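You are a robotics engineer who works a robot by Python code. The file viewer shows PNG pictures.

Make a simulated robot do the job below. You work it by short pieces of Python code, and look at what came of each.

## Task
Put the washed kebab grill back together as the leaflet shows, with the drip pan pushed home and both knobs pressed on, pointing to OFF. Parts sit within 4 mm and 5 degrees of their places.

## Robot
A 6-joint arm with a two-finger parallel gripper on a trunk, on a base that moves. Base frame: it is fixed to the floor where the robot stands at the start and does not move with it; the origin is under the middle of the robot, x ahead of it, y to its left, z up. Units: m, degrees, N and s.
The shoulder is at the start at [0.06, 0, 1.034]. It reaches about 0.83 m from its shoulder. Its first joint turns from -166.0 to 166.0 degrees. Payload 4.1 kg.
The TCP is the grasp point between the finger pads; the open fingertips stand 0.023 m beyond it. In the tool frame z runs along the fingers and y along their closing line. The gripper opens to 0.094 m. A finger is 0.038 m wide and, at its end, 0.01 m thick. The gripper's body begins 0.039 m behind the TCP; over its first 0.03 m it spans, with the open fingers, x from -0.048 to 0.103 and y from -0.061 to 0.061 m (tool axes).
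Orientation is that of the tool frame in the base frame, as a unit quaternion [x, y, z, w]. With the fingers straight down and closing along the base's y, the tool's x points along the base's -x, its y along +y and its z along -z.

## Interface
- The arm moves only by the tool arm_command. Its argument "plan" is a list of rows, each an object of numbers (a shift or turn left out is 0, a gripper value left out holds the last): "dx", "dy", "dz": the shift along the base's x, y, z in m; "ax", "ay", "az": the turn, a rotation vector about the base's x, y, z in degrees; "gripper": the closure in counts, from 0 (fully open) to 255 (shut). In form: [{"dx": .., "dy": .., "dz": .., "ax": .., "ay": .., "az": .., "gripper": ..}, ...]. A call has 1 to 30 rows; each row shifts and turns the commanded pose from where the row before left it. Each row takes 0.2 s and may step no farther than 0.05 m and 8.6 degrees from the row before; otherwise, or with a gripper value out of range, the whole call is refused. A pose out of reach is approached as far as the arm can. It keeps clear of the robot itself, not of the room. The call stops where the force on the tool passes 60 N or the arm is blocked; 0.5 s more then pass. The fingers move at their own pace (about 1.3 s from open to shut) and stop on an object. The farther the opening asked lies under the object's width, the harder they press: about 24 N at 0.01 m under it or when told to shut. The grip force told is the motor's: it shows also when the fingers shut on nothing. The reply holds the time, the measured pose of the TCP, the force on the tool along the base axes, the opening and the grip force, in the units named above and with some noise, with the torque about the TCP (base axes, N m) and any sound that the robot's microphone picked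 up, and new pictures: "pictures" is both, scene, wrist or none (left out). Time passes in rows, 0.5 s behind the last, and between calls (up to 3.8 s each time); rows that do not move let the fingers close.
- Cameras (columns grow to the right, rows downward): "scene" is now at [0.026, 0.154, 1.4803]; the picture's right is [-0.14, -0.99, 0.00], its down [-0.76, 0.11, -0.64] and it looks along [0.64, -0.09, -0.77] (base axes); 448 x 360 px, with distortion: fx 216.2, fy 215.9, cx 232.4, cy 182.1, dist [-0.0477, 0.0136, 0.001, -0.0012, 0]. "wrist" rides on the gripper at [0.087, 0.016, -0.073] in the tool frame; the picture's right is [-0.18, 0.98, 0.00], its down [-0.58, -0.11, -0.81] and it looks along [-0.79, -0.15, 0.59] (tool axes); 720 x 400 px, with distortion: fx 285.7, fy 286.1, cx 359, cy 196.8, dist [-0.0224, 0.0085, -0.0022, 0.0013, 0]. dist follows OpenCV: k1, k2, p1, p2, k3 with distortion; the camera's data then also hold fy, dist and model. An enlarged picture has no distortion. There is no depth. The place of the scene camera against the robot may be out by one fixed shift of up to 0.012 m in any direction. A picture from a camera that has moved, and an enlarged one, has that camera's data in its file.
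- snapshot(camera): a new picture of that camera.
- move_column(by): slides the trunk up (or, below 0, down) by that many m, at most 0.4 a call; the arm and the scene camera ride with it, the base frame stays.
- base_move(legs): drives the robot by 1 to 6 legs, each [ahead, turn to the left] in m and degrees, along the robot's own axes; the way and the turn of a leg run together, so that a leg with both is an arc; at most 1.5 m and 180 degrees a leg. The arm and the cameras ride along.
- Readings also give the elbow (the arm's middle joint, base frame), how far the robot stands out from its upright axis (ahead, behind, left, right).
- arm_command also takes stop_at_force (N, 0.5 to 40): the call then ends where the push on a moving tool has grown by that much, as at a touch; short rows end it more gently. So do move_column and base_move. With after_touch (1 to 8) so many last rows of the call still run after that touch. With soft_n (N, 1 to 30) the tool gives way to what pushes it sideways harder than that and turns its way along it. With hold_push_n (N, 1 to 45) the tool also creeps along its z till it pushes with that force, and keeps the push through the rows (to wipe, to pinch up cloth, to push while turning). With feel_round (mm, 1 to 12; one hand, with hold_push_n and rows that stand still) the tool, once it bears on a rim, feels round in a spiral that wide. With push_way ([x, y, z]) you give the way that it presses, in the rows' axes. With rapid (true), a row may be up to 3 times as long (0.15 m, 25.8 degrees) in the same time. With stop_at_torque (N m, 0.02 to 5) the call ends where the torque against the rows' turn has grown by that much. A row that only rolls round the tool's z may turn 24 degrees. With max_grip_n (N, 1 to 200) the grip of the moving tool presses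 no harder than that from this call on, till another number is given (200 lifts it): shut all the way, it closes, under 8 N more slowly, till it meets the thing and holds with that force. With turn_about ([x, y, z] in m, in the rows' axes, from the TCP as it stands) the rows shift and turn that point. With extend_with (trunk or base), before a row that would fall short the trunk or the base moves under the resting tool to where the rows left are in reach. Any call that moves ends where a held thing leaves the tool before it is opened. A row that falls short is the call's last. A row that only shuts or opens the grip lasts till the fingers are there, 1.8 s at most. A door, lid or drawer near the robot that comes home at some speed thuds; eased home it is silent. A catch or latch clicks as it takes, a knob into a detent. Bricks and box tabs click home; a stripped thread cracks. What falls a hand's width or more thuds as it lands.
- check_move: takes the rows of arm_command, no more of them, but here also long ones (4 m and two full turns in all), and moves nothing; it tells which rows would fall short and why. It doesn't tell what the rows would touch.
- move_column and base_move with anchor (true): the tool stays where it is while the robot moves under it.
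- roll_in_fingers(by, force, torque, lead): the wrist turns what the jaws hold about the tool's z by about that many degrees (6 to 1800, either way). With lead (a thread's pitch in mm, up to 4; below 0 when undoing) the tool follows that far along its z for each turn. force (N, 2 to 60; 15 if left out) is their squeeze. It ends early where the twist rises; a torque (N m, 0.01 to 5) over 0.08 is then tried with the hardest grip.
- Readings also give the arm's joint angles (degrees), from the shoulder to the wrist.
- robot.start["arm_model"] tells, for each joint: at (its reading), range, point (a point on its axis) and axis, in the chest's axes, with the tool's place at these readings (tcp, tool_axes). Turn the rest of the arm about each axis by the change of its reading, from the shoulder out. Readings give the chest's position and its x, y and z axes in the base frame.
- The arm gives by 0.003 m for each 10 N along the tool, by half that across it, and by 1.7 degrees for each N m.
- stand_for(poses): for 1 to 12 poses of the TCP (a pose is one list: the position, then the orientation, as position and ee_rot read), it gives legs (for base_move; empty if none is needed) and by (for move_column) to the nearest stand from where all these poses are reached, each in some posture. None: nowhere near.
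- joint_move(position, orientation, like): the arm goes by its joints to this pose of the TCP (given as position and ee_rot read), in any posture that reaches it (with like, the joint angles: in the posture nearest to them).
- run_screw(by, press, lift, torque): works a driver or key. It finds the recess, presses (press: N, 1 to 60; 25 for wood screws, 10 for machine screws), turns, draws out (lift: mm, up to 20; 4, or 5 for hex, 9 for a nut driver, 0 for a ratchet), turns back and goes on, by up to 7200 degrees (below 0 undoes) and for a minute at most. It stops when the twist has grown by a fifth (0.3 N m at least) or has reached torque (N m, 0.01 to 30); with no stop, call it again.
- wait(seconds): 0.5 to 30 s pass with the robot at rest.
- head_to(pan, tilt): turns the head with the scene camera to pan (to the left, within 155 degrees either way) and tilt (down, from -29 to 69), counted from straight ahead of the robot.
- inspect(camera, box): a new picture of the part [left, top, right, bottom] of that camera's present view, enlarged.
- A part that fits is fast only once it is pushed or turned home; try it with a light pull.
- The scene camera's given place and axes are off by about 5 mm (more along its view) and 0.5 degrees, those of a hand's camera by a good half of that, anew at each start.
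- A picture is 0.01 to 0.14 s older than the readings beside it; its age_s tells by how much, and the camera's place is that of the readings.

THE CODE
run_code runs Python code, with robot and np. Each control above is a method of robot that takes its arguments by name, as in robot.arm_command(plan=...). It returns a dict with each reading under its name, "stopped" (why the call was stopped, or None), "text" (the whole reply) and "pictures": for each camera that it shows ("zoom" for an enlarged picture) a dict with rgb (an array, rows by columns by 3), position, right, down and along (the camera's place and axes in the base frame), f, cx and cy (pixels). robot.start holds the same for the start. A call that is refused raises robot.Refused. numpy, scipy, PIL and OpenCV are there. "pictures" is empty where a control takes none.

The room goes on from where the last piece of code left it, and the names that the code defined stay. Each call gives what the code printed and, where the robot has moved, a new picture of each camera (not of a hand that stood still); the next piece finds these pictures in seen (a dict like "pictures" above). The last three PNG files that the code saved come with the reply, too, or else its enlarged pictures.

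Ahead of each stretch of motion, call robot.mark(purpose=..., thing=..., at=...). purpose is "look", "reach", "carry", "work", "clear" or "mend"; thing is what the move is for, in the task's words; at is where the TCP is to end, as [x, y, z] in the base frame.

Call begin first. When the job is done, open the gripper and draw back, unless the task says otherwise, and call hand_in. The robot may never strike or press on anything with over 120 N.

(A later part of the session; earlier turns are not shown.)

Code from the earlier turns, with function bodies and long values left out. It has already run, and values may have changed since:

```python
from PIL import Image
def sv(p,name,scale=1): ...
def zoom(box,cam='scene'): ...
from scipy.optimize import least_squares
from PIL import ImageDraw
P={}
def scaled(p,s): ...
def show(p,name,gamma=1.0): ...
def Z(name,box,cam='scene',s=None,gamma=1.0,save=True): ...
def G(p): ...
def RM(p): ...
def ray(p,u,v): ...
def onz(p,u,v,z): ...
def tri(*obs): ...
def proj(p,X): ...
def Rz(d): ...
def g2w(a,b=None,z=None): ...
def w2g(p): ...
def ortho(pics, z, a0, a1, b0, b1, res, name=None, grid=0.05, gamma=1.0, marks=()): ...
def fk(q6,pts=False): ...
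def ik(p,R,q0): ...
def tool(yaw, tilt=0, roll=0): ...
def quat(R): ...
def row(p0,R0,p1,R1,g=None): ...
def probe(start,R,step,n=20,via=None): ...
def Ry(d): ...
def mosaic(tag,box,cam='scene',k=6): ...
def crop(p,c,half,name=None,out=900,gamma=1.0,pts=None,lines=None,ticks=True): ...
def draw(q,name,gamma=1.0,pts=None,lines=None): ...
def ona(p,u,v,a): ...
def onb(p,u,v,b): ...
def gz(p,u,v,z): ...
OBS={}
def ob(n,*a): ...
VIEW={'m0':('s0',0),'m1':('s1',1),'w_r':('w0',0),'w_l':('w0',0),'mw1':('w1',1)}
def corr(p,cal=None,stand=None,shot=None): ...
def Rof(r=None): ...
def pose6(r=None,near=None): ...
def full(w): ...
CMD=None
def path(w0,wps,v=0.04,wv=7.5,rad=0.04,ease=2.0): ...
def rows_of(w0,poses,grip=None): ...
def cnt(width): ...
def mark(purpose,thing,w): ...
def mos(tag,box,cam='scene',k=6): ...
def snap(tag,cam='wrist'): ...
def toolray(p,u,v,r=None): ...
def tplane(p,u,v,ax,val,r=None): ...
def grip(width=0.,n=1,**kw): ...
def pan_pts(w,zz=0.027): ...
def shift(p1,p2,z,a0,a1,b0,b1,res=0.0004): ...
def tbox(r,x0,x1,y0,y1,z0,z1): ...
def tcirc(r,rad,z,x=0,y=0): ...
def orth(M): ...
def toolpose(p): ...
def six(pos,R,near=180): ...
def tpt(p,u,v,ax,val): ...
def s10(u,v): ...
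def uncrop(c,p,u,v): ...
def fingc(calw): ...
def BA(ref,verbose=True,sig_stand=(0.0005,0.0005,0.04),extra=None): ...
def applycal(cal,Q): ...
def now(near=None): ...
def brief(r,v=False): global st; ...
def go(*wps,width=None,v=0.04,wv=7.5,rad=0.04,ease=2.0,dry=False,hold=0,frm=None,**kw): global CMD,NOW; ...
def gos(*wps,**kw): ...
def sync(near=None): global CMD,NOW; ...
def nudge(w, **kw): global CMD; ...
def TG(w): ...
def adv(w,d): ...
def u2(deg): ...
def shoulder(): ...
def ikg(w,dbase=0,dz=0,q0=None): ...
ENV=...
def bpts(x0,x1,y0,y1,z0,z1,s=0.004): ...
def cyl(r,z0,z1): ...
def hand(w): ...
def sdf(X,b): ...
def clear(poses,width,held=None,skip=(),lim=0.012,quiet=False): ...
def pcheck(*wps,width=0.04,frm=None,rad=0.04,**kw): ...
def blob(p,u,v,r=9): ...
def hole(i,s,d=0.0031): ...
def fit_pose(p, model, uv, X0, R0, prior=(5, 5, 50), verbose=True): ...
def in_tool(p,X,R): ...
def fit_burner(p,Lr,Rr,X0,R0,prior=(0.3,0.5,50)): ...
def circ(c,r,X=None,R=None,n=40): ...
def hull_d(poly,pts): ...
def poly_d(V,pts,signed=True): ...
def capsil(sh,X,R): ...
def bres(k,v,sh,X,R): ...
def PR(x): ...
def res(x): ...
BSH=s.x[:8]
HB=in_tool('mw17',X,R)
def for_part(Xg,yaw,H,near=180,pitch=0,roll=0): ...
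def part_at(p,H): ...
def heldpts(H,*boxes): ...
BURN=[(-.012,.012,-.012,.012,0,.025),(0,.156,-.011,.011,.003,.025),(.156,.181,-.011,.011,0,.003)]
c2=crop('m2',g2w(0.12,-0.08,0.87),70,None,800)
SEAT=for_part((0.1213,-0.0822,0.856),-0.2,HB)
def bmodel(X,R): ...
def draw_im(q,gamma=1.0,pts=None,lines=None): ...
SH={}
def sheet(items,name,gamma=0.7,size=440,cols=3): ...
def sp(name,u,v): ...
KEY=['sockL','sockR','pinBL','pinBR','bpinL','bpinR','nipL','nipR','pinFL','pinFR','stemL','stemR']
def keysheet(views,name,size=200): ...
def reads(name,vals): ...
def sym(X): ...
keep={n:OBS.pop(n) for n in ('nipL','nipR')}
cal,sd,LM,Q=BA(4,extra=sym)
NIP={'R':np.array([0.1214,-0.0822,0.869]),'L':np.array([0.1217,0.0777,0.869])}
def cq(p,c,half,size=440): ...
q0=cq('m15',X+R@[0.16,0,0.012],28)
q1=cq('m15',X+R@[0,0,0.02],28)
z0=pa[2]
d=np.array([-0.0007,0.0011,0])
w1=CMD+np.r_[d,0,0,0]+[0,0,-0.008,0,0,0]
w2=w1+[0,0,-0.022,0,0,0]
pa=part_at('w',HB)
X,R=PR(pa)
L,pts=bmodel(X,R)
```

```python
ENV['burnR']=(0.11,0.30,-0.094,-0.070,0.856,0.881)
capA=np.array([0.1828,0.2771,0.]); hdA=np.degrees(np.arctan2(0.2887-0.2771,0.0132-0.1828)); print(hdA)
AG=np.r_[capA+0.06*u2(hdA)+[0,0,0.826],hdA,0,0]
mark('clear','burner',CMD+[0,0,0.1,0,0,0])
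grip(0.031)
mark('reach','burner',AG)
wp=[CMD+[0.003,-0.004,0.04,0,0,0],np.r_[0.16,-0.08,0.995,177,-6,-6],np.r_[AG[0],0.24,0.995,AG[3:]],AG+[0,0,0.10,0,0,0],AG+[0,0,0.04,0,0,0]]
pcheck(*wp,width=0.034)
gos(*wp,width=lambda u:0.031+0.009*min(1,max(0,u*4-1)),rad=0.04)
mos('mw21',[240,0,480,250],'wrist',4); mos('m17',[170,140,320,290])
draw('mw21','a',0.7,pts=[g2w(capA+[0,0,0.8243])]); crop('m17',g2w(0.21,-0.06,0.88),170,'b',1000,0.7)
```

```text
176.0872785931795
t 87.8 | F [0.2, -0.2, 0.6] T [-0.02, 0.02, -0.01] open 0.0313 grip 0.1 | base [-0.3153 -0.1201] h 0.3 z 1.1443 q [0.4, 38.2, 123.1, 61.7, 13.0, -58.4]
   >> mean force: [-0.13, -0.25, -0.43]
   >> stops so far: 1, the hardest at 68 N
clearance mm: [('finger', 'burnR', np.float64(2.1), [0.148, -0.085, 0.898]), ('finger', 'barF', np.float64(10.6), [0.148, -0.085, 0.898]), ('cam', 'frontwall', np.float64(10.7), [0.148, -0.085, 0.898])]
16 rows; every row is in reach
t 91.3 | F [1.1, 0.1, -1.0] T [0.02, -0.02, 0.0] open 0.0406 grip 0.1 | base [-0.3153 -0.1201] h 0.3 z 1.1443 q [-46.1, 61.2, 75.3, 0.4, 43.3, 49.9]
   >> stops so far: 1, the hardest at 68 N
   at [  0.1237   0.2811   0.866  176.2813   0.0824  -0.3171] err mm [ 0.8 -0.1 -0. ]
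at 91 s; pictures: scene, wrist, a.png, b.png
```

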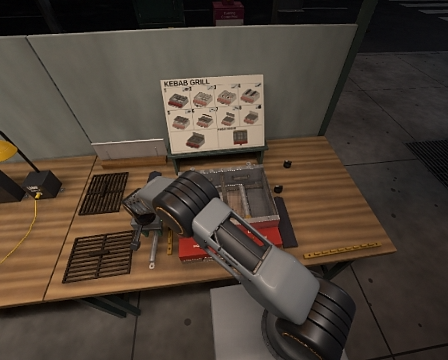

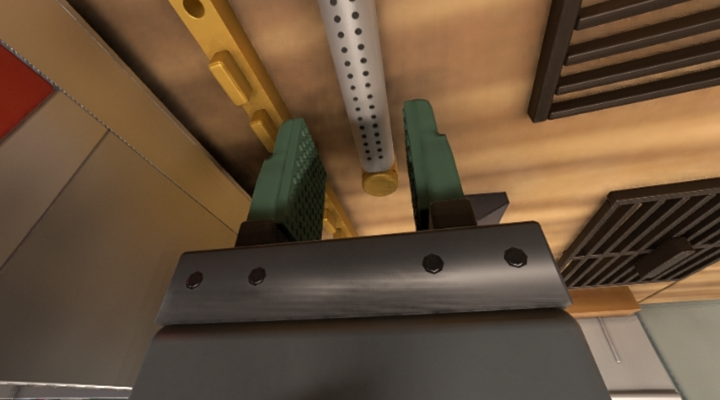

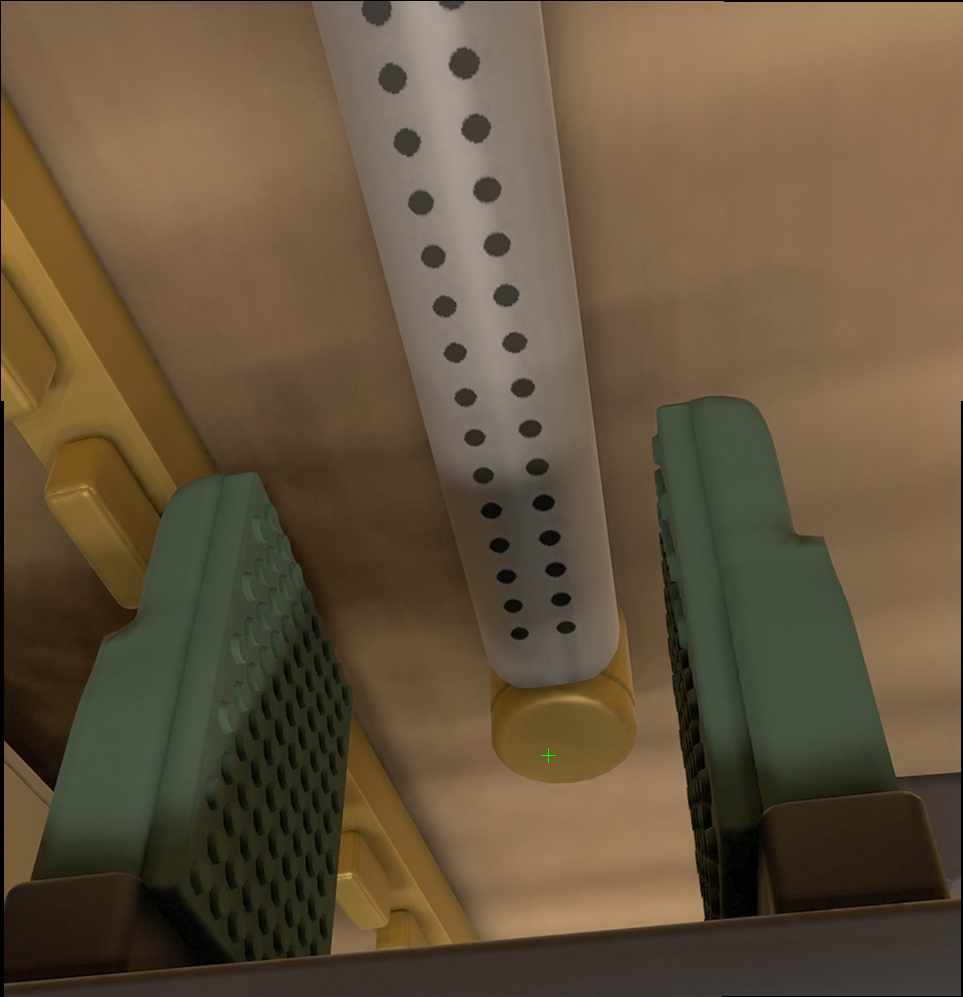

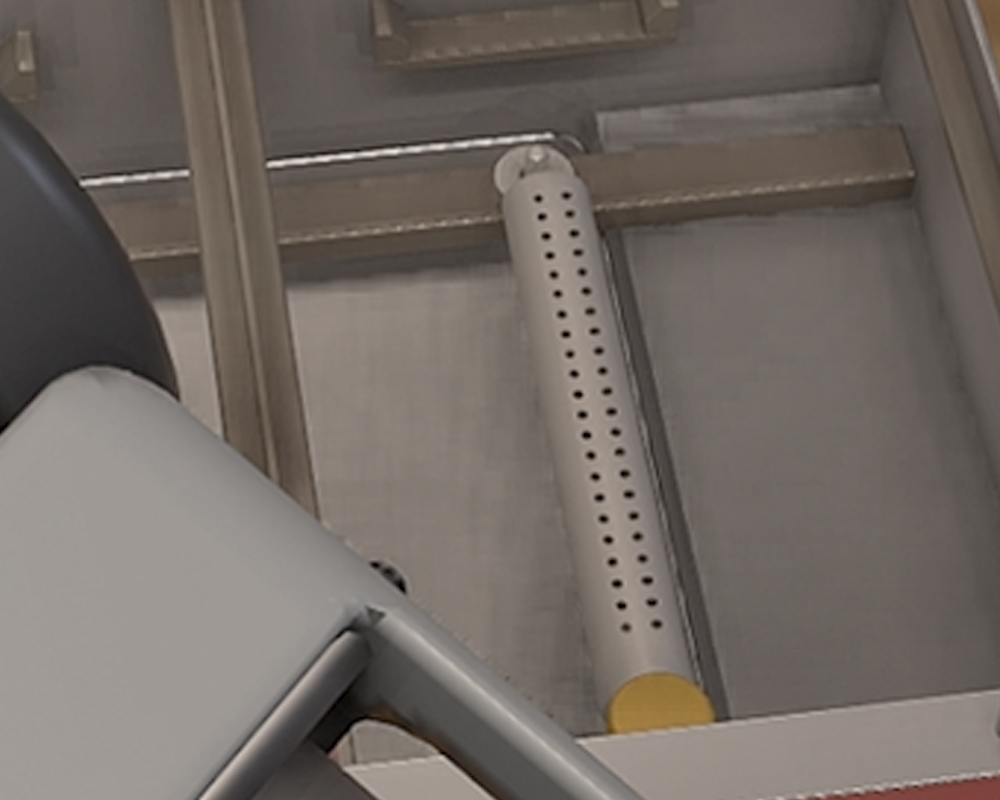

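```python
def fitB(p,L,R_,x0,sig=(0.0015,0.5,0.5),sil=None,first=0):
    # L: holes on the burner's -y side, R_: +y side, from the cap end
    v=dict(uvL=np.array([blob(p,u,w,max(7,r)) for u,w,r in L]),uvR=np.array([blob(p,u,w,max(7,r)) for u,w,r in R_]))
    def res(y):
        X,R=PR(y); out=[]
        for key,s in (('uvL',-1),('uvR',1)):
            M=np.array([[BSH[4]+(i+first)*BSH[5],s*BSH[7],BSH[6]] for i in range(len(v[key]))]); out.append(((proj(p,M@R.T+X)-v[key])/0.5).ravel())
        if sil: out.append(hull_d(proj(p,capsil(BSH,X,R)),sil)/1.5)
        return np.concatenate(out+[[(y[2]-x0[2])/sig[0],(y[4]-x0[4])/sig[1],(y[5]-x0[5])/sig[2]]])
    s=least_squares(res,np.array(x0,float),x_scale=[.001]*3+[1]*3,loss='soft_l1'); print('rms px %.2f'%(np.sqrt((s.fun[:-3]**2).mean())*.5),s.x); return s.x
rr=lambda l:[(u,v,int(14-i*0) if v<450 else 11) for i,(u,v) in enumerate(l)]
left=[(519,633),(513,606),(506,576),(499,545),(491,511),(483,475),(474,437),(465,397),(455,352),(444,306),(433,256),(421,202)]
right=[(566,627),(561,599),(555,569),(550,537),(543,502),(537,467),(530,428),(522,387),(514,342),(506,295),(497,244),(487,189)]
y=fitB('mw21',rr(right),rr(left),[0.18,0.279,0.7993,176,0,0],sil=[(492,735),(520,772),(565,783),(615,765),(636,725),(627,640)])
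AG=np.r_[y[:2]+0.055*u2(y[3])[:2],0.8265,y[3],0,0]; print(AG)
nudge(AG,v=0.015)
grip(0.)
mos('mw22',[240,0,480,250],'wrist',4); draw('mw22','a',0.7)
```

```text
rms px 0.34 [  0.1798   0.2803   0.799  176.2435   0.0364  -0.0052]
[  0.1249   0.2839   0.8265 176.2435   0.       0.    ]
t 92.7 | F [0.4, 0.0, -0.2] T [0.01, 0.0, 0.01] open 0.0406 grip 0.1 | base [-0.3153 -0.1201] h 0.3 z 1.1442 q [-46.4, 67.3, 71.2, -0.1, 41.8, 50.4]
   >> stops so far: 1, the hardest at 68 N
   at [  0.1241   0.2833   0.8261 176.2878   0.145    0.305 ] err mm [-0.8 -0.6 -0.4]
t 93.6 | F [0.4, -0.1, -0.1] T [-0.01, 0.01, 0.02] open 0.0216 grip 24.6 | base [-0.3153 -0.1201] h 0.3 z 1.1442 q [-46.4, 67.3, 71.1, -0.1, 41.8, 50.4]
   >> mean force: [0.06, -0.17, 0.03]
   >> stops so far: 1, the hardest at 68 N
at 94 s; pictures: scene, wrist, a.png
```

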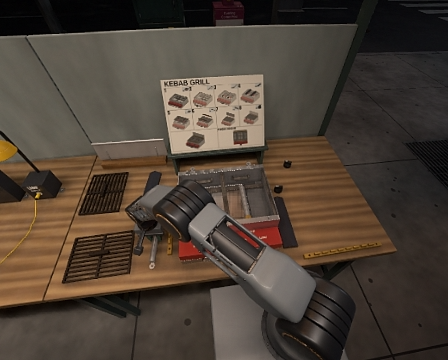

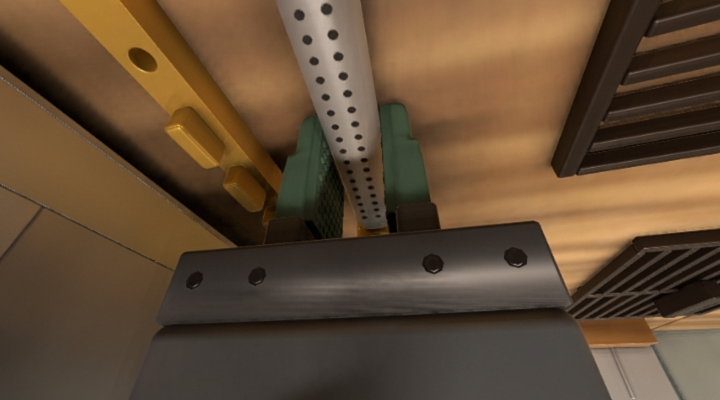

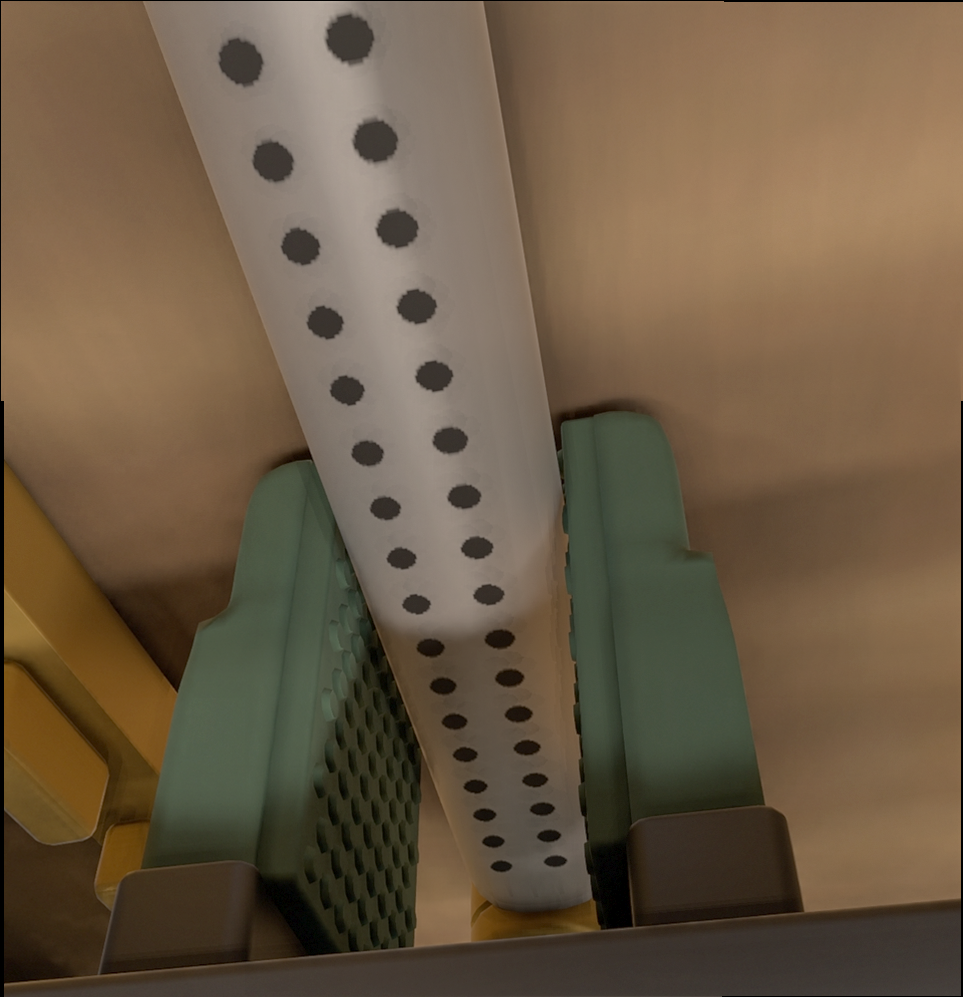

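```python
left=[(501,866),(493,841),(484,815),(475,786),(465,754),(454,721),(442,686),(430,647),(416,604),(401,558),(385,508),(367,453),(347,390),(325,322),(301,246),(273,161),(240,62)]
right=[(555,861),(549,835),(542,808),(535,780),(527,747),(518,714),(510,677),(500,638),(489,594),(477,547),(464,496),(450,440),(434,376),(417,306),(397,228),(375,141),(350,38)]
rr=lambda l:[(u,v,int(28 if v<300 else 20 if v<560 else 14 if v<760 else 10)) for u,v in l]
y=fitB('mw22',rr(right),rr(left),[0.18,0.28,0.7993,176,0,0],sig=(0.0015,0.4,0.3))
HA=in_tool('mw22',*PR(y)); print(HA[0])
SEAT=for_part((0.1217,0.0777,0.856),-0.1,HA,near=360); print(SEAT,ikg(SEAT,q0=[-20,40,120,0,20,-150]))
sync(180)
wp=[CMD+[0,0,0.07,0,0,0],np.r_[0.13,0.27,0.995,215,0,0],np.r_[0.17,0.12,1.0,335,0,0],SEAT+[0,0,0.10,0,0,0],SEAT+[0,0,0.03,0,0,0]]
pcheck(*wp,width=0.021,held=heldpts(HA,*BURN),rad=0.04)
mark('carry','burner',SEAT)
gos(*wp,v=0.04,wv=8.3,rad=0.04)
mos('m18',[170,140,320,290]); mos('mw23',[0,0,720,260],'wrist',3)
pa=part_at('mw23',HA); print(pa); X,R=PR(pa)
draw(crop('mw23',(P['mw23']['rgb'].shape[1]/2,390),(1100,400),None,1900),'a',0.7,pts=list(LM.values())); crop('m18',g2w(0.21,0.06,0.88),170,'b',1000,0.7,pts=[LM['nipL'],LM['bpinL'],X+R@[0.17,0,0.003],X+R@[0,0,0.025]])
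```

```text
rms px 0.42 [  0.1795   0.2793   0.7986 176.2398  -0.0424   0.0677]
[-0.0556 -0.0003  0.0272]
[  0.1772   0.0772   0.8833 359.9449   0.0918   0.2198] (array([ -24.0521,   48.7622,   98.151 ,    0.3212,   32.9041, -155.8701]), np.float64(3.823907389679522e-14))
clearance mm: [('held', 'table', np.float64(7.2), [0.124, 0.283, 0.834]), ('held', 'brFL', np.float64(7.7), [0.177, 0.077, 0.929]), ('held', 'brBL', np.float64(9.3), [0.177, 0.077, 0.929]), ('finger', 'table', np.float64(11.4), [0.124, 0.283, 0.834])]
27 rows; every row is in reach
t 99.4 | F [-0.7, 0.4, -2.5] T [-0.01, 0.06, 0.01] open 0.0211 grip 24.2 | base [-0.3153 -0.1201] h 0.3 z 1.1443 q [-24.0, 44.8, 98.8, -0.1, 36.5, -155.2]
   >> stops so far: 1, the hardest at 68 N
   at [  0.1796   0.0767   0.913  359.5684  -0.0727  -0.0076] err mm [ 2.4 -0.6 -0.3]
[ 0.124   0.0774  0.8859 -0.4769  0.1643 -0.2276]
at 99 s; pictures: scene, wrist, a.png, b.png
```

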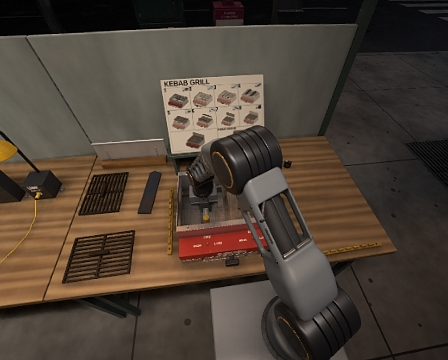

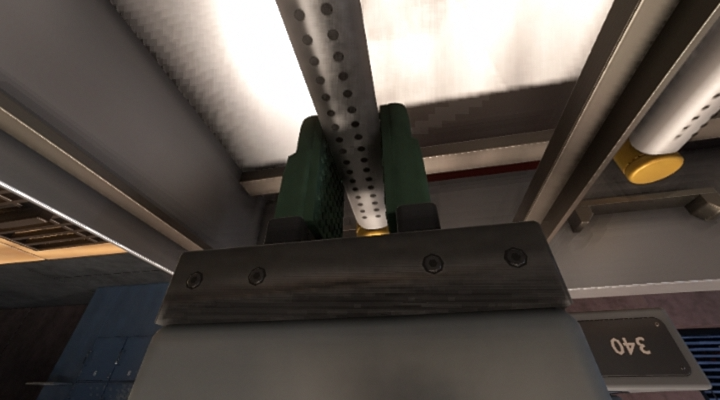

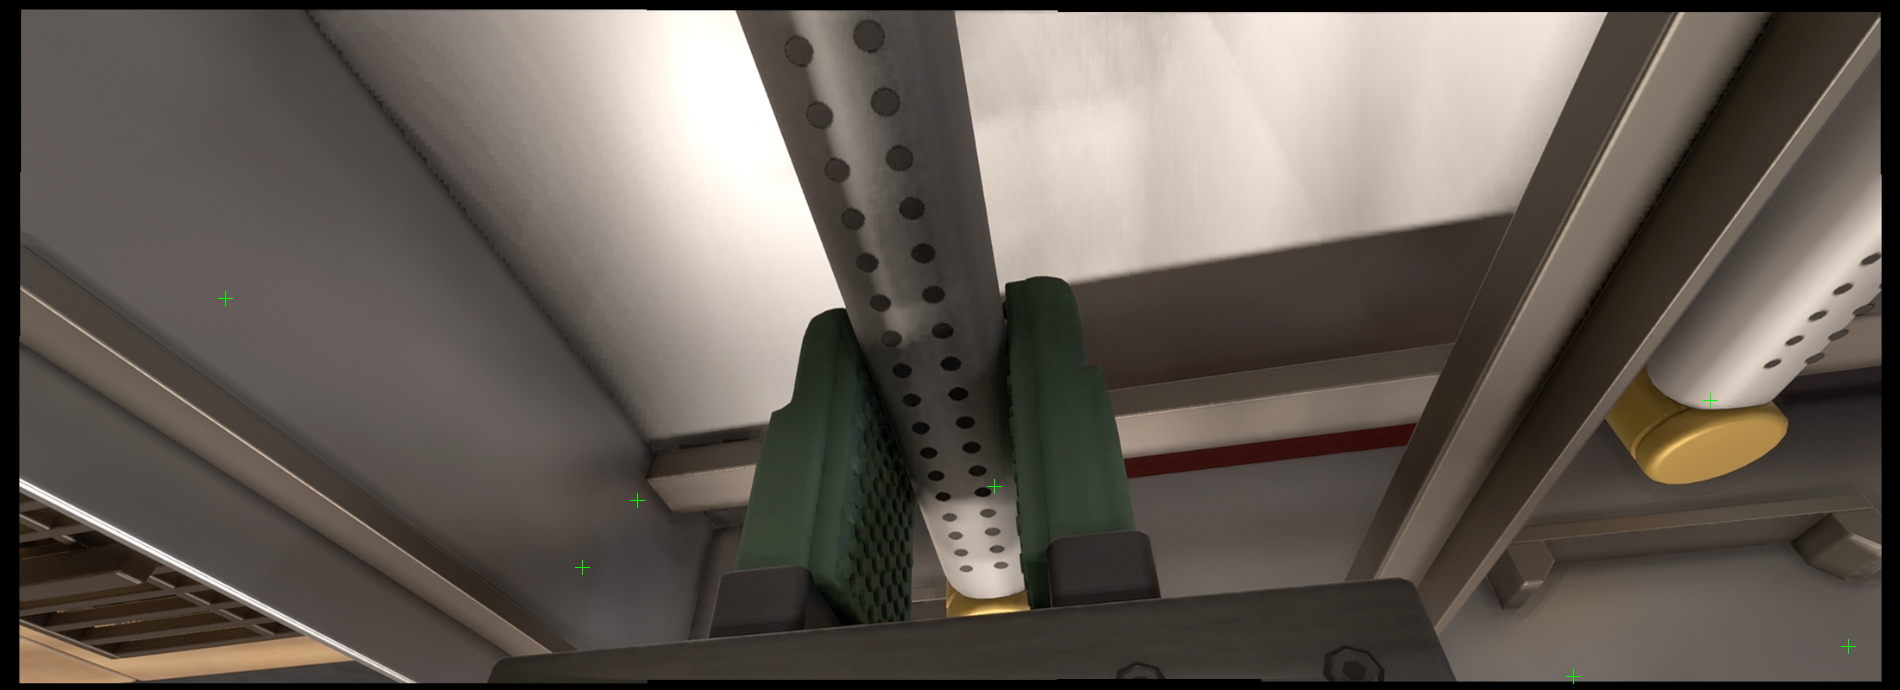

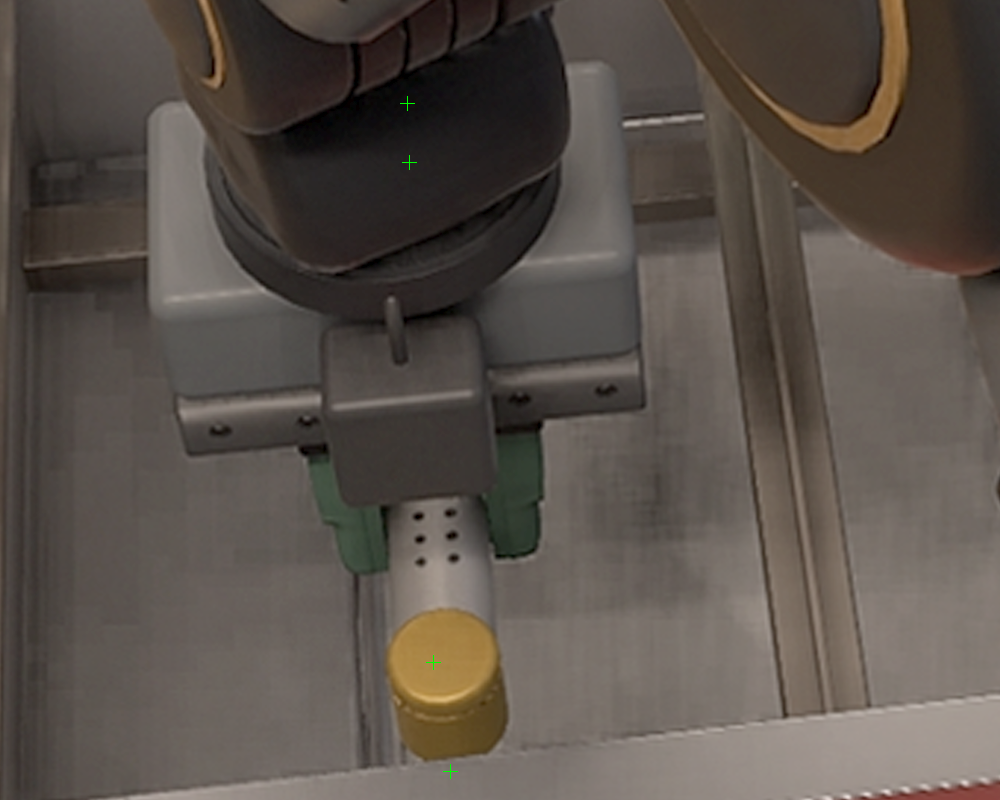

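```python
qa=crop('mw23',(P['mw23']['rgb'].shape[1]/2,390),(1100,400),None,1900); qb=crop('m18',g2w(0.21,0.06,0.88),170,None,1000)
def linez(q,p1,p2,z):
    A,B=gz(q,*p1,z),gz(q,*p2,z); return A,B,round(float((np.degrees(np.arctan2(*(B-A)[1::-1]))+45)%90-45),2)
print('left rim',*linez(qa,(22,484),(408,681),0.9325))
print('rib edge',*linez(qa,(1672,20),(1384,575),0.921))
print('rib edge2',*linez(qa,(1878,20),(1438,622),0.921))
print('bar edge',*linez(qa,(650,480),(1438,375),0.856))
print('ledge',*linez(qa,(22,289),(545,648),0.921))
print('capR',gz(qa,1716,448,0.881),'holeR1',gz(qa,1793,361,0.8798))
print('scene cap',gz(qb,444,657,pa[2]+0.025),'hole1',gz(qb,437.5,560,pa[2]+0.0238),'hole3',gz(qb,434.5,514,pa[2]+0.0238))
print('scene: left rim',*linez('m10',proj('m10',LM['rimFL']),proj('m10',LM['rimBL']),0.9325))
draw(qa,'a',0.7,lines=[circ((0.1214,-0.0822,0.881),0.0118),circ((0.1214,-0.0822,0.8762),0.0118)],pts=[g2w(0.1214+0.0242+i*0.005786,-0.0822+s*0.0034,0.8798) for i in (0,2) for s in (1,-1)]+[X+R@[BSH[4]+i*BSH[5],q*BSH[7],BSH[6]] for i in (0,8,16) for q in (-1,1)])
ortho(['m10'],0.9325,0.05,0.37,-0.03,0.21,0.00035,'b',0.02,0.7)
```

```text
left rim [0.2231 0.1775 0.9325] [0.1665 0.1777 0.9325] -0.15
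rib edge [0.2338 0.0104 0.921 ] [0.1509 0.0096 0.921 ] 0.55
rib edge2 [ 0.2307 -0.0051  0.921 ] [ 0.1312 -0.0048  0.921 ] -0.18
bar edge [0.1268 0.1742 0.856 ] [ 0.1272 -0.0295  0.856 ] 0.12
ledge [0.2389 0.1642 0.921 ] [0.1531 0.1644 0.921 ] -0.11
capR [ 0.1202 -0.0774  0.881 ] holeR1 [ 0.144  -0.0775  0.8798]
scene cap [0.1251 0.0753 0.9109] hole1 [0.1498 0.0753 0.9097] hole3 [0.1615 0.0752 0.9097]
scene: left rim [0.0704 0.1766 0.9325] [0.3424 0.1759 0.9325] -0.15
at 99 s; pictures: a.png, b.png
```

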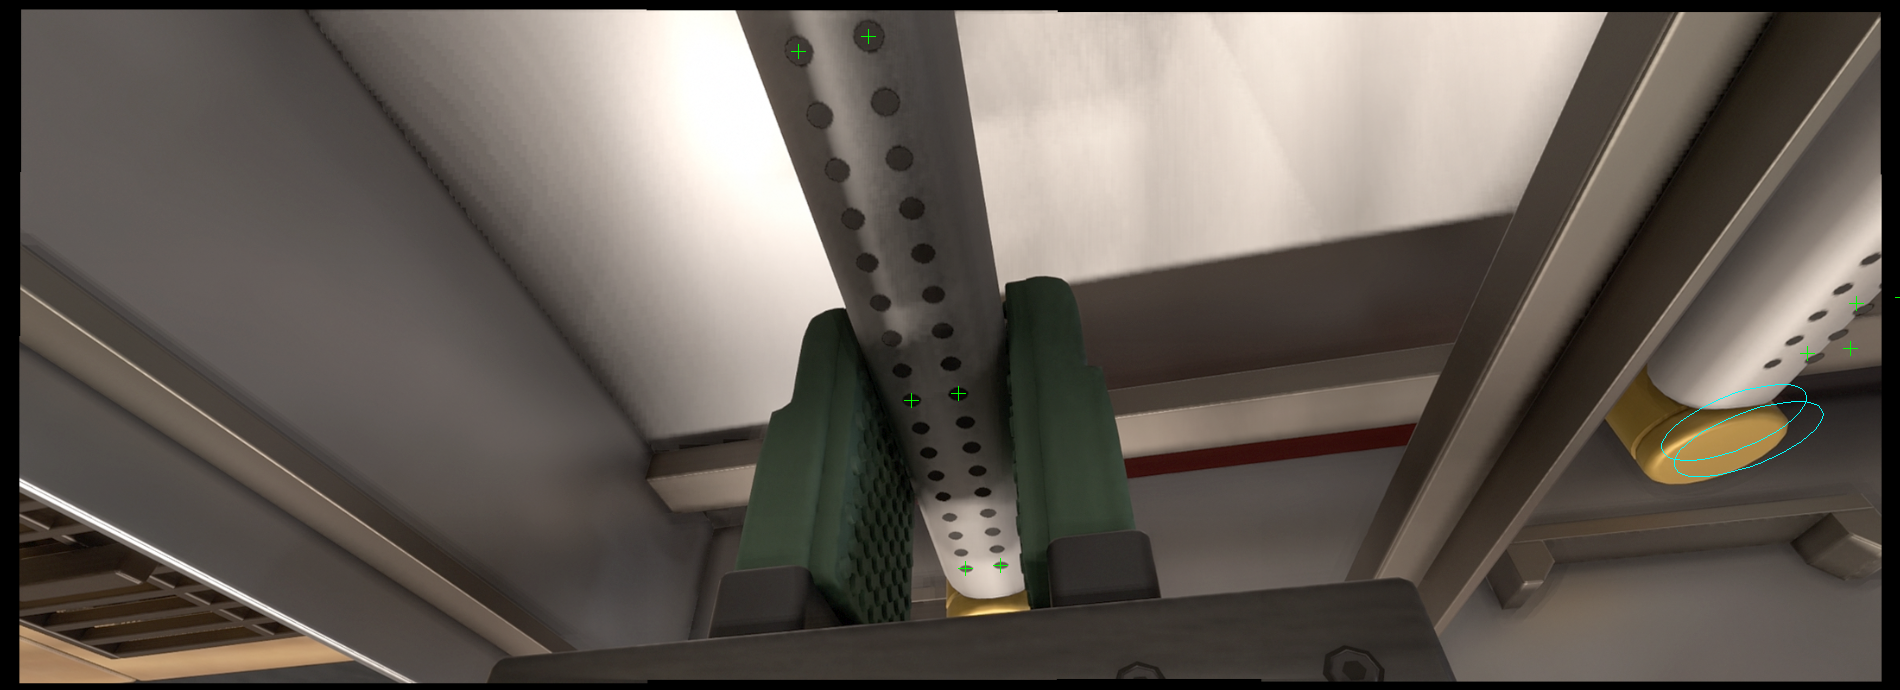

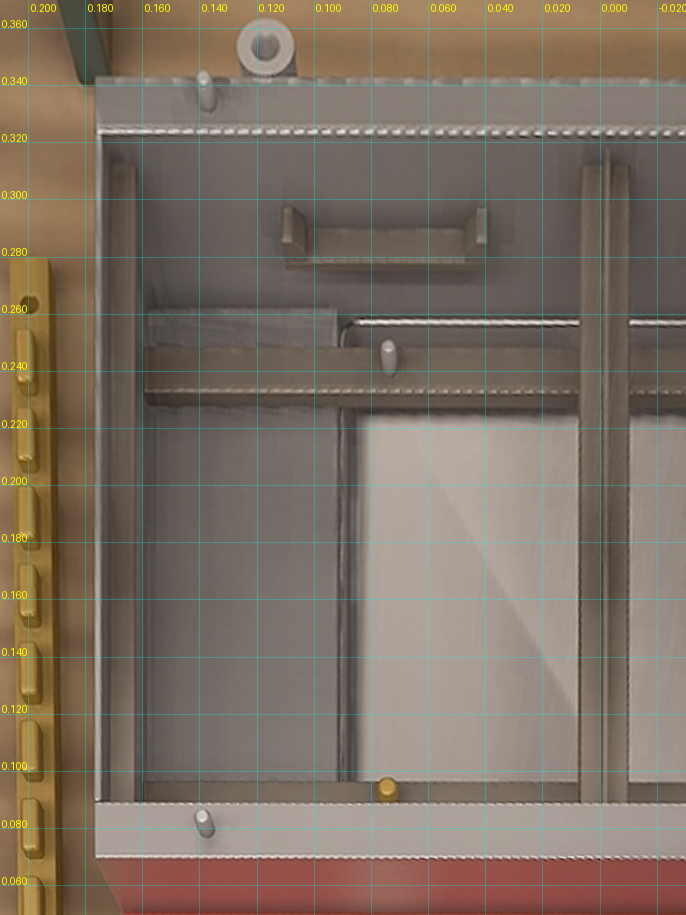

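```python
N0=now(); want=N0+np.array([-0.0036,0.0027,-0.0135,0.35,0,0])
w1=CMD+(want-N0)
go(w1,v=0.005,ease=1)
mos('m19',[180,170,260,270]); mos('mw24',[0,0,720,260],'wrist',3)
pa=part_at('mw24',HA); print(pa); X,R=PR(pa)
sheet([('m19',g2w(0.132,0.0777,pa[2]+0.025),45,[g2w(0.1217+0.0242+i*0.005786,0.0777+s*0.0034,pa[2]+0.0238) for i in (0,1) for s in (1,-1)],[circ((0.1217,0.0777,pa[2]+0.0245),0.0118)]),('m19',LM['pinFL'],14,[LM['pinFL']],None),('m19',LM['stemL'],14,[LM['stemL']],None)],'a',size=500)
```

```text
t 100.6 | F [-0.1, 1.1, -1.8] T [0.01, 0.08, 0.01] open 0.0211 grip 23.6 | base [-0.3153 -0.1201] h 0.3 z 1.1442 q [-24.6, 46.4, 98.7, -0.1, 35.0, -155.1]
   >> stops so far: 1, the hardest at 68 N
   at [  0.1745   0.0804   0.9003 359.988   -0.1725  -0.0381] err mm [0.9 0.5 0.5]
[ 0.1188  0.0807  0.8732 -0.0573  0.2641 -0.2581]
at 101 s; pictures: scene, wrist, a.png
```

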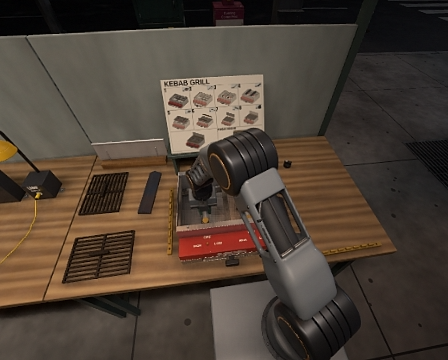

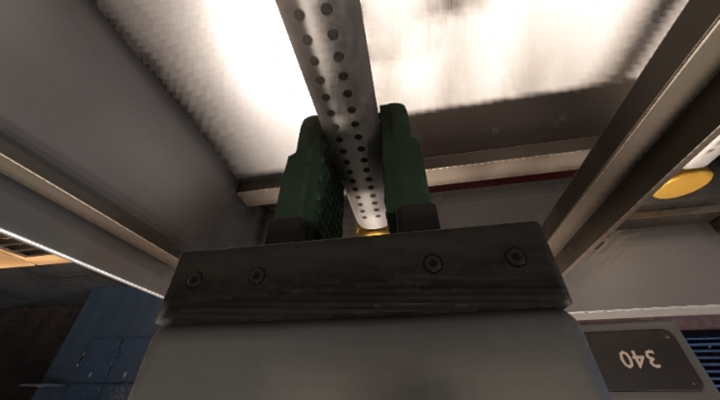

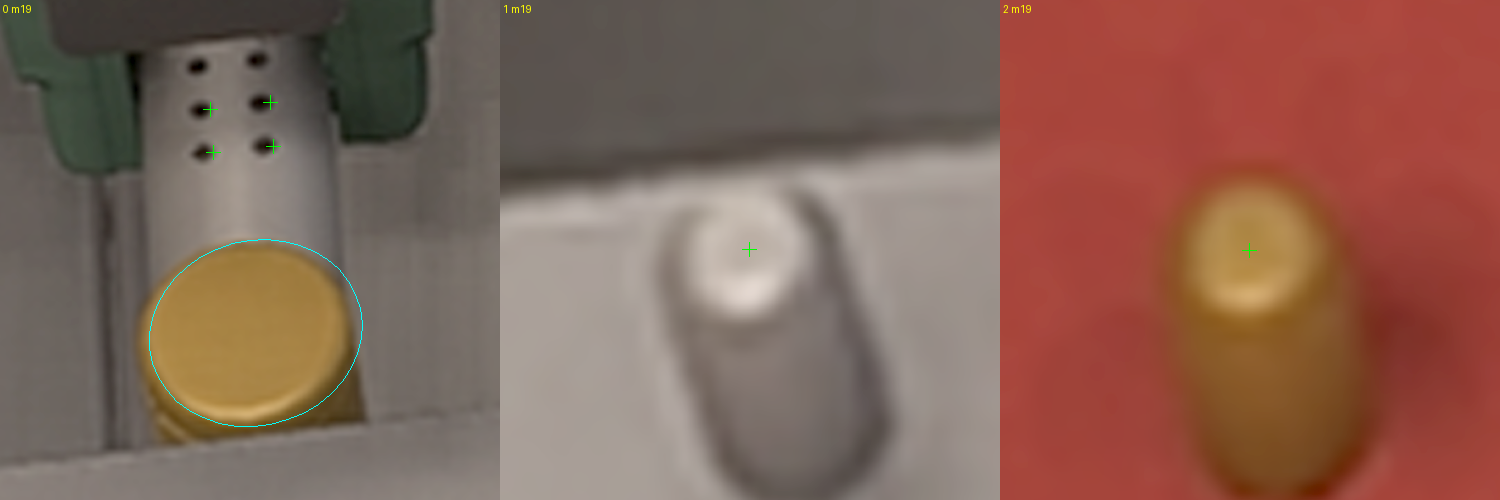

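```python
w1=CMD+[0,-0.0009,-0.002,0,0,0]
go(w1,w1+[0,0,-0.019,0,0,0],v=0.003,rad=0.001,ease=0,stop_at_force=4)
snap('w'); print(part_at('w',HA))
```

```text
t 102.8 | F [-0.7, -1.0, -1.1] T [0.03, -0.1, -0.07] open 0.0211 grip 23.8 | base [-0.3153 -0.1201] h 0.3 z 1.1442 q [-24.5, 48.6, 98.3, -0.1, 33.2, -155.1]
   >> stops so far: 1, the hardest at 68 N
   >> stopped in row 8: the force on the tool changed by as much as was asked; the commanded pose now lies on the row's line, as far along as the tool got
   at [  0.175    0.0783   0.8844 359.9557  -0.1052  -0.1537] err mm [ 1.4 -0.7  5.6]
[ 0.1194  0.0786  0.8573 -0.0897  0.1967 -0.3736]
at 103 s; pictures: scene, wrist
```

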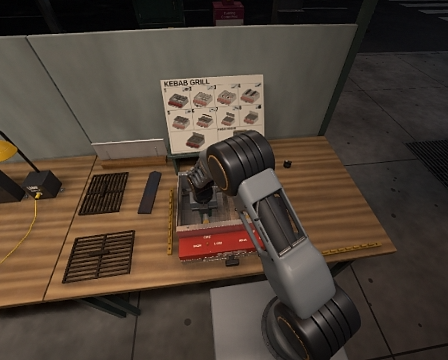

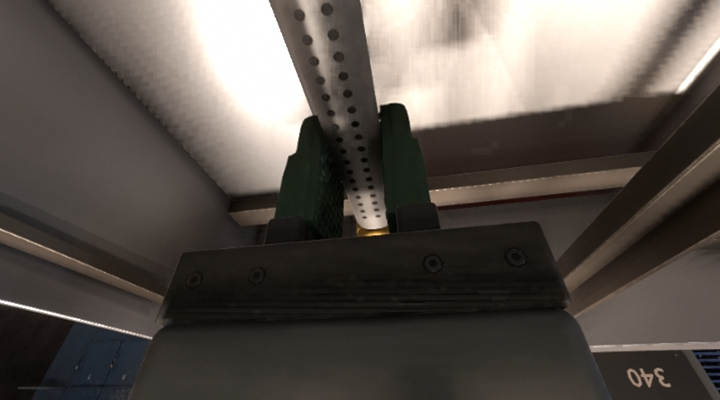

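```python
ENV['burnL']=(0.11,0.30,0.066,0.09,0.856,0.881)
sheet([('mw10',g2w(0.01,-0.233,0.81),140,None,None),('m0',g2w(0.01,-0.233,0.81),50,None,None),('m3',g2w(0.01,-0.233,0.81),50,None,None),
       ('mw1',g2w(0.235,-0.237,0.81),90,None,None),('m3',g2w(0.235,-0.237,0.81),45,None,None),('mw10',g2w(0.235,-0.237,0.81),80,None,None)],'a',0.5,500)
sheet([('mw1',g2w(0.318,-0.082,0.895),110,None,None),('m10',g2w(0.318,-0.082,0.895),70,None,None),('m0',g2w(0.318,-0.082,0.895),70,None,None)],'b',0.7,600)
```

```text
at 103 s; pictures: a.png, b.png
```

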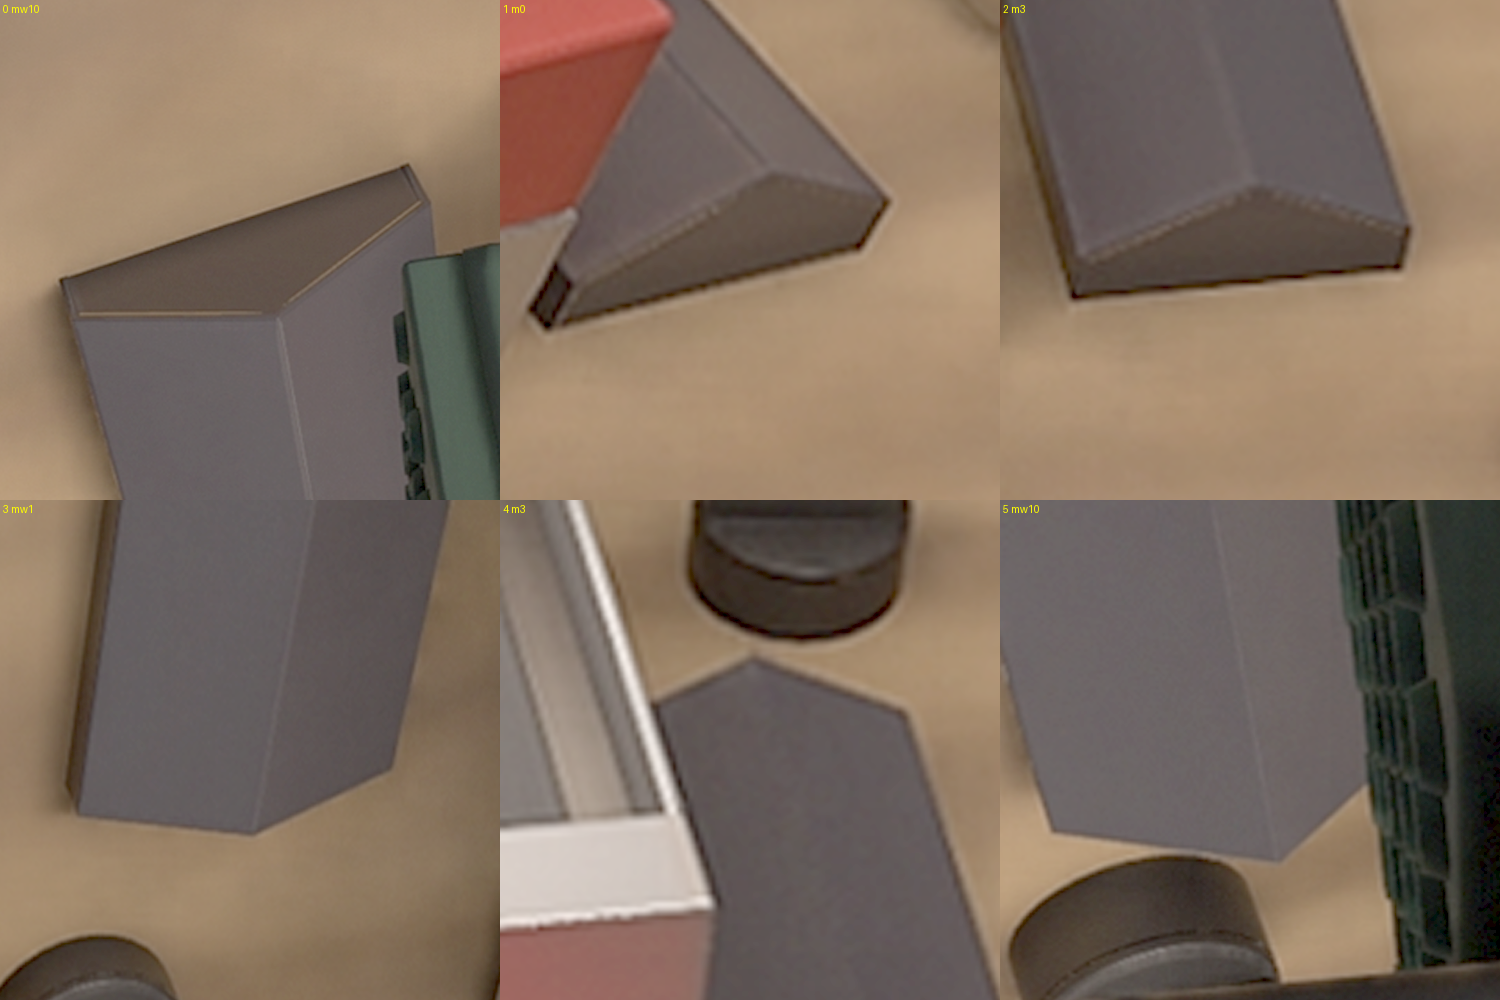

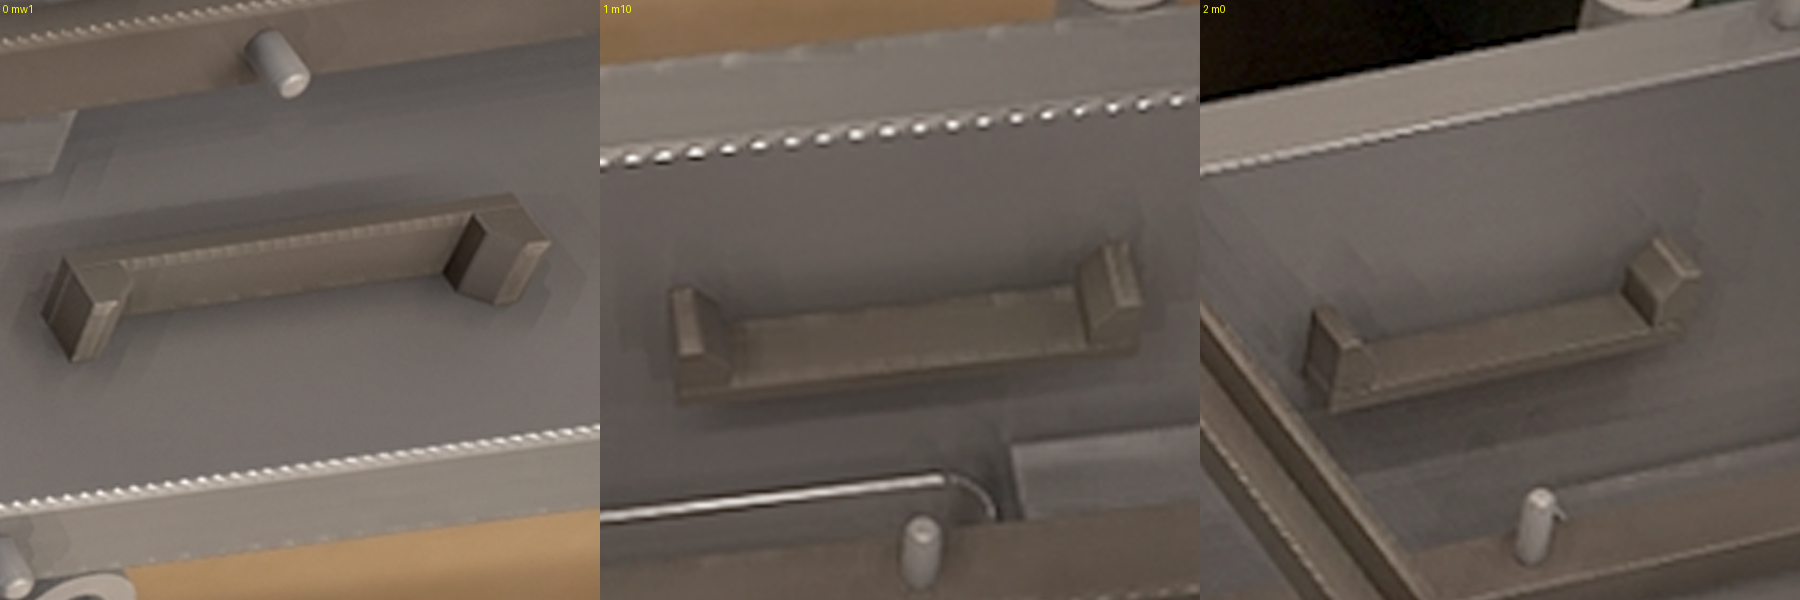

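```python
def T(name,*uv):
    X,e=tri(*[sp(name,*p) for p in uv]); return w2g(X),(e*1000).round(1)
for n,uv in dict(FRb=[(63,281),(862,249),(1402,268)],FRt=[(76,319),(888,202),(1410,229)],FLb=[(408,165),(551,329),(1075,298)],FLt=[(428,203),(575,283),(1083,262)],Fr=[(278,316),(769,171),(1254,185)],
  BRt=[(80,815),(906,712),(1054,831)],Br=[(256,833),(756,658),(1280,861)]).items(): print(n,*T('a',*uv))
for n,uv in dict(inL=[(474,212),(731,383),(1372,385)],inR=[(122,263),(1090,347),(1653,324)],inLb=[(444,268),(727,322)],topL=[(540,243),(688,355),(1350,345)],topR=[(105,302),(1130,308),(1690,274)]).items(): print(n,*T('b',*uv))
```

```text
FRb [ 0.0124 -0.2606  0.7985] [0.2 0.2 0.4]
FRt [ 0.0125 -0.2605  0.8083] [0.2 0.2 0.3]
FLb [ 0.0134 -0.2057  0.7985] [0.2 0.3 0.3]
FLt [ 0.0135 -0.2058  0.8082] [0.3 0.4 0.7]
Fr [ 0.0132 -0.2327  0.823 ] [0.3 0.5 0.3]
BRt [ 0.243  -0.2656  0.8081] [0.2 0.2 0.2]
Br [ 0.2429 -0.2381  0.8234] [0.4 0.4 0.2]
inL [ 0.3104 -0.053   0.8874] [0.4 0.4 0.3]
inR [ 0.3099 -0.1121  0.888 ] [0.2 0.3 0.5]
inLb [ 0.3212 -0.0542  0.8888] [0.5 0.5]
topL [ 0.3103 -0.0462  0.8976] [0.2 0.4 0.2]
topR [ 0.3104 -0.1181  0.8973] [0.1 0.5 0.6]
at 103 s; pictures: none, as the robot has not moved
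```

```python
ENV['table']=(-0.065,0.66,-0.64,1.5,0.77,0.7986); ENV['Rwall']=(0.07,0.344,-0.1828,-0.178,0.8,0.933); ENV['frontwall']=(0.069,0.089,-0.1815,0.177,0.8,0.933);ENV['backwall']=(0.3235,0.344,-0.183,0.176,0.8,0.933)
ENV['tentB']=(0.012,0.243,-0.2635,-0.208,0.8,0.809)
TB=np.array([0.128,-0.2366,0.8236,178.7,0,0])
mark('clear','burner',CMD+[0,0,0.1,0,0,0])
grip(0.036)
mark('reach','heat tent',TB)
wp=[CMD+[0,0,0.07,0,0,0],np.r_[0.175,0.04,0.995,330,0,0],np.r_[0.13,-0.225,0.995,185,0,0],TB+[0,-0.004,0.125,0,0,0]]
pcheck(*wp,width=0.05); pcheck(TB,frm=wp[-1],width=0.065)
gos(*wp,width=lambda u:0.036+0.029*min(1,max(0,u*3-1)),rad=0.04,wv=8.3)
mos('mw25',[150,0,650,260],'wrist',3); mos('m20',[170,140,320,290])
tb=[g2w(0.2429,-0.2381,0.8234),g2w(0.243,-0.2656,0.8081),g2w(0.243,-0.2106,0.8081)]
draw('mw25','a',0.7,pts=tb+[LM['markB']],lines=[[g2w(0.07,-0.1812,0.9325),g2w(0.342,-0.1828,0.9325)]]); crop('m20',g2w(0.21,0.0,0.88),230,'b',1100,0.7,pts=[LM['bpinL'],LM['bpinR']])
```

```text
t 103.5 | F [0.3, -0.4, 0.5] T [-0.03, 0.0, 0.01] open 0.0362 grip 0.0 | base [-0.3153 -0.1201] h 0.3 z 1.1443 q [-24.5, 48.5, 98.4, -0.1, 33.0, -155.2]
   >> mean force: [-0.24, 0.4, -0.42]
   >> stops so far: 1, the hardest at 68 N
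clearance mm: []
clearance mm: [('finger', 'table', np.float64(2.0), [0.128, -0.237, 0.824]), ('finger', 'tentB', np.float64(3.2), [0.128, -0.237, 0.831]), ('finger', 'Rwall', np.float64(4.0), [0.128, -0.237, 0.824]), ('body', 'Rwall', np.float64(4.2), [0.128, -0.237, 0.824]), ('finger', 'barF', np.float64(6.8), [0.128, -0.237, 0.824]), ('finger', 'floor', np.float64(7.0), [0.128, -0.237, 0.824]), ('body', 'Rledge', np.float64(8.0), [0.128, -0.237, 0.824])]
26 rows; every row is in reach
t 109.2 | F [0.2, 0.0, -1.0] T [0.02, -0.02, 0.02] open 0.0652 grip 0.2 | base [-0.3153 -0.1201] h 0.3 z 1.1443 q [17.7, 31.0, 117.3, -0.8, 31.8, -15.5]
   >> stops so far: 1, the hardest at 68 N
   at [  0.1267  -0.2398   0.9483 178.7662   0.1322   0.4941] err mm [-1.3  0.8 -0.3]
at 109 s; pictures: scene, wrist, a.png, b.png
```

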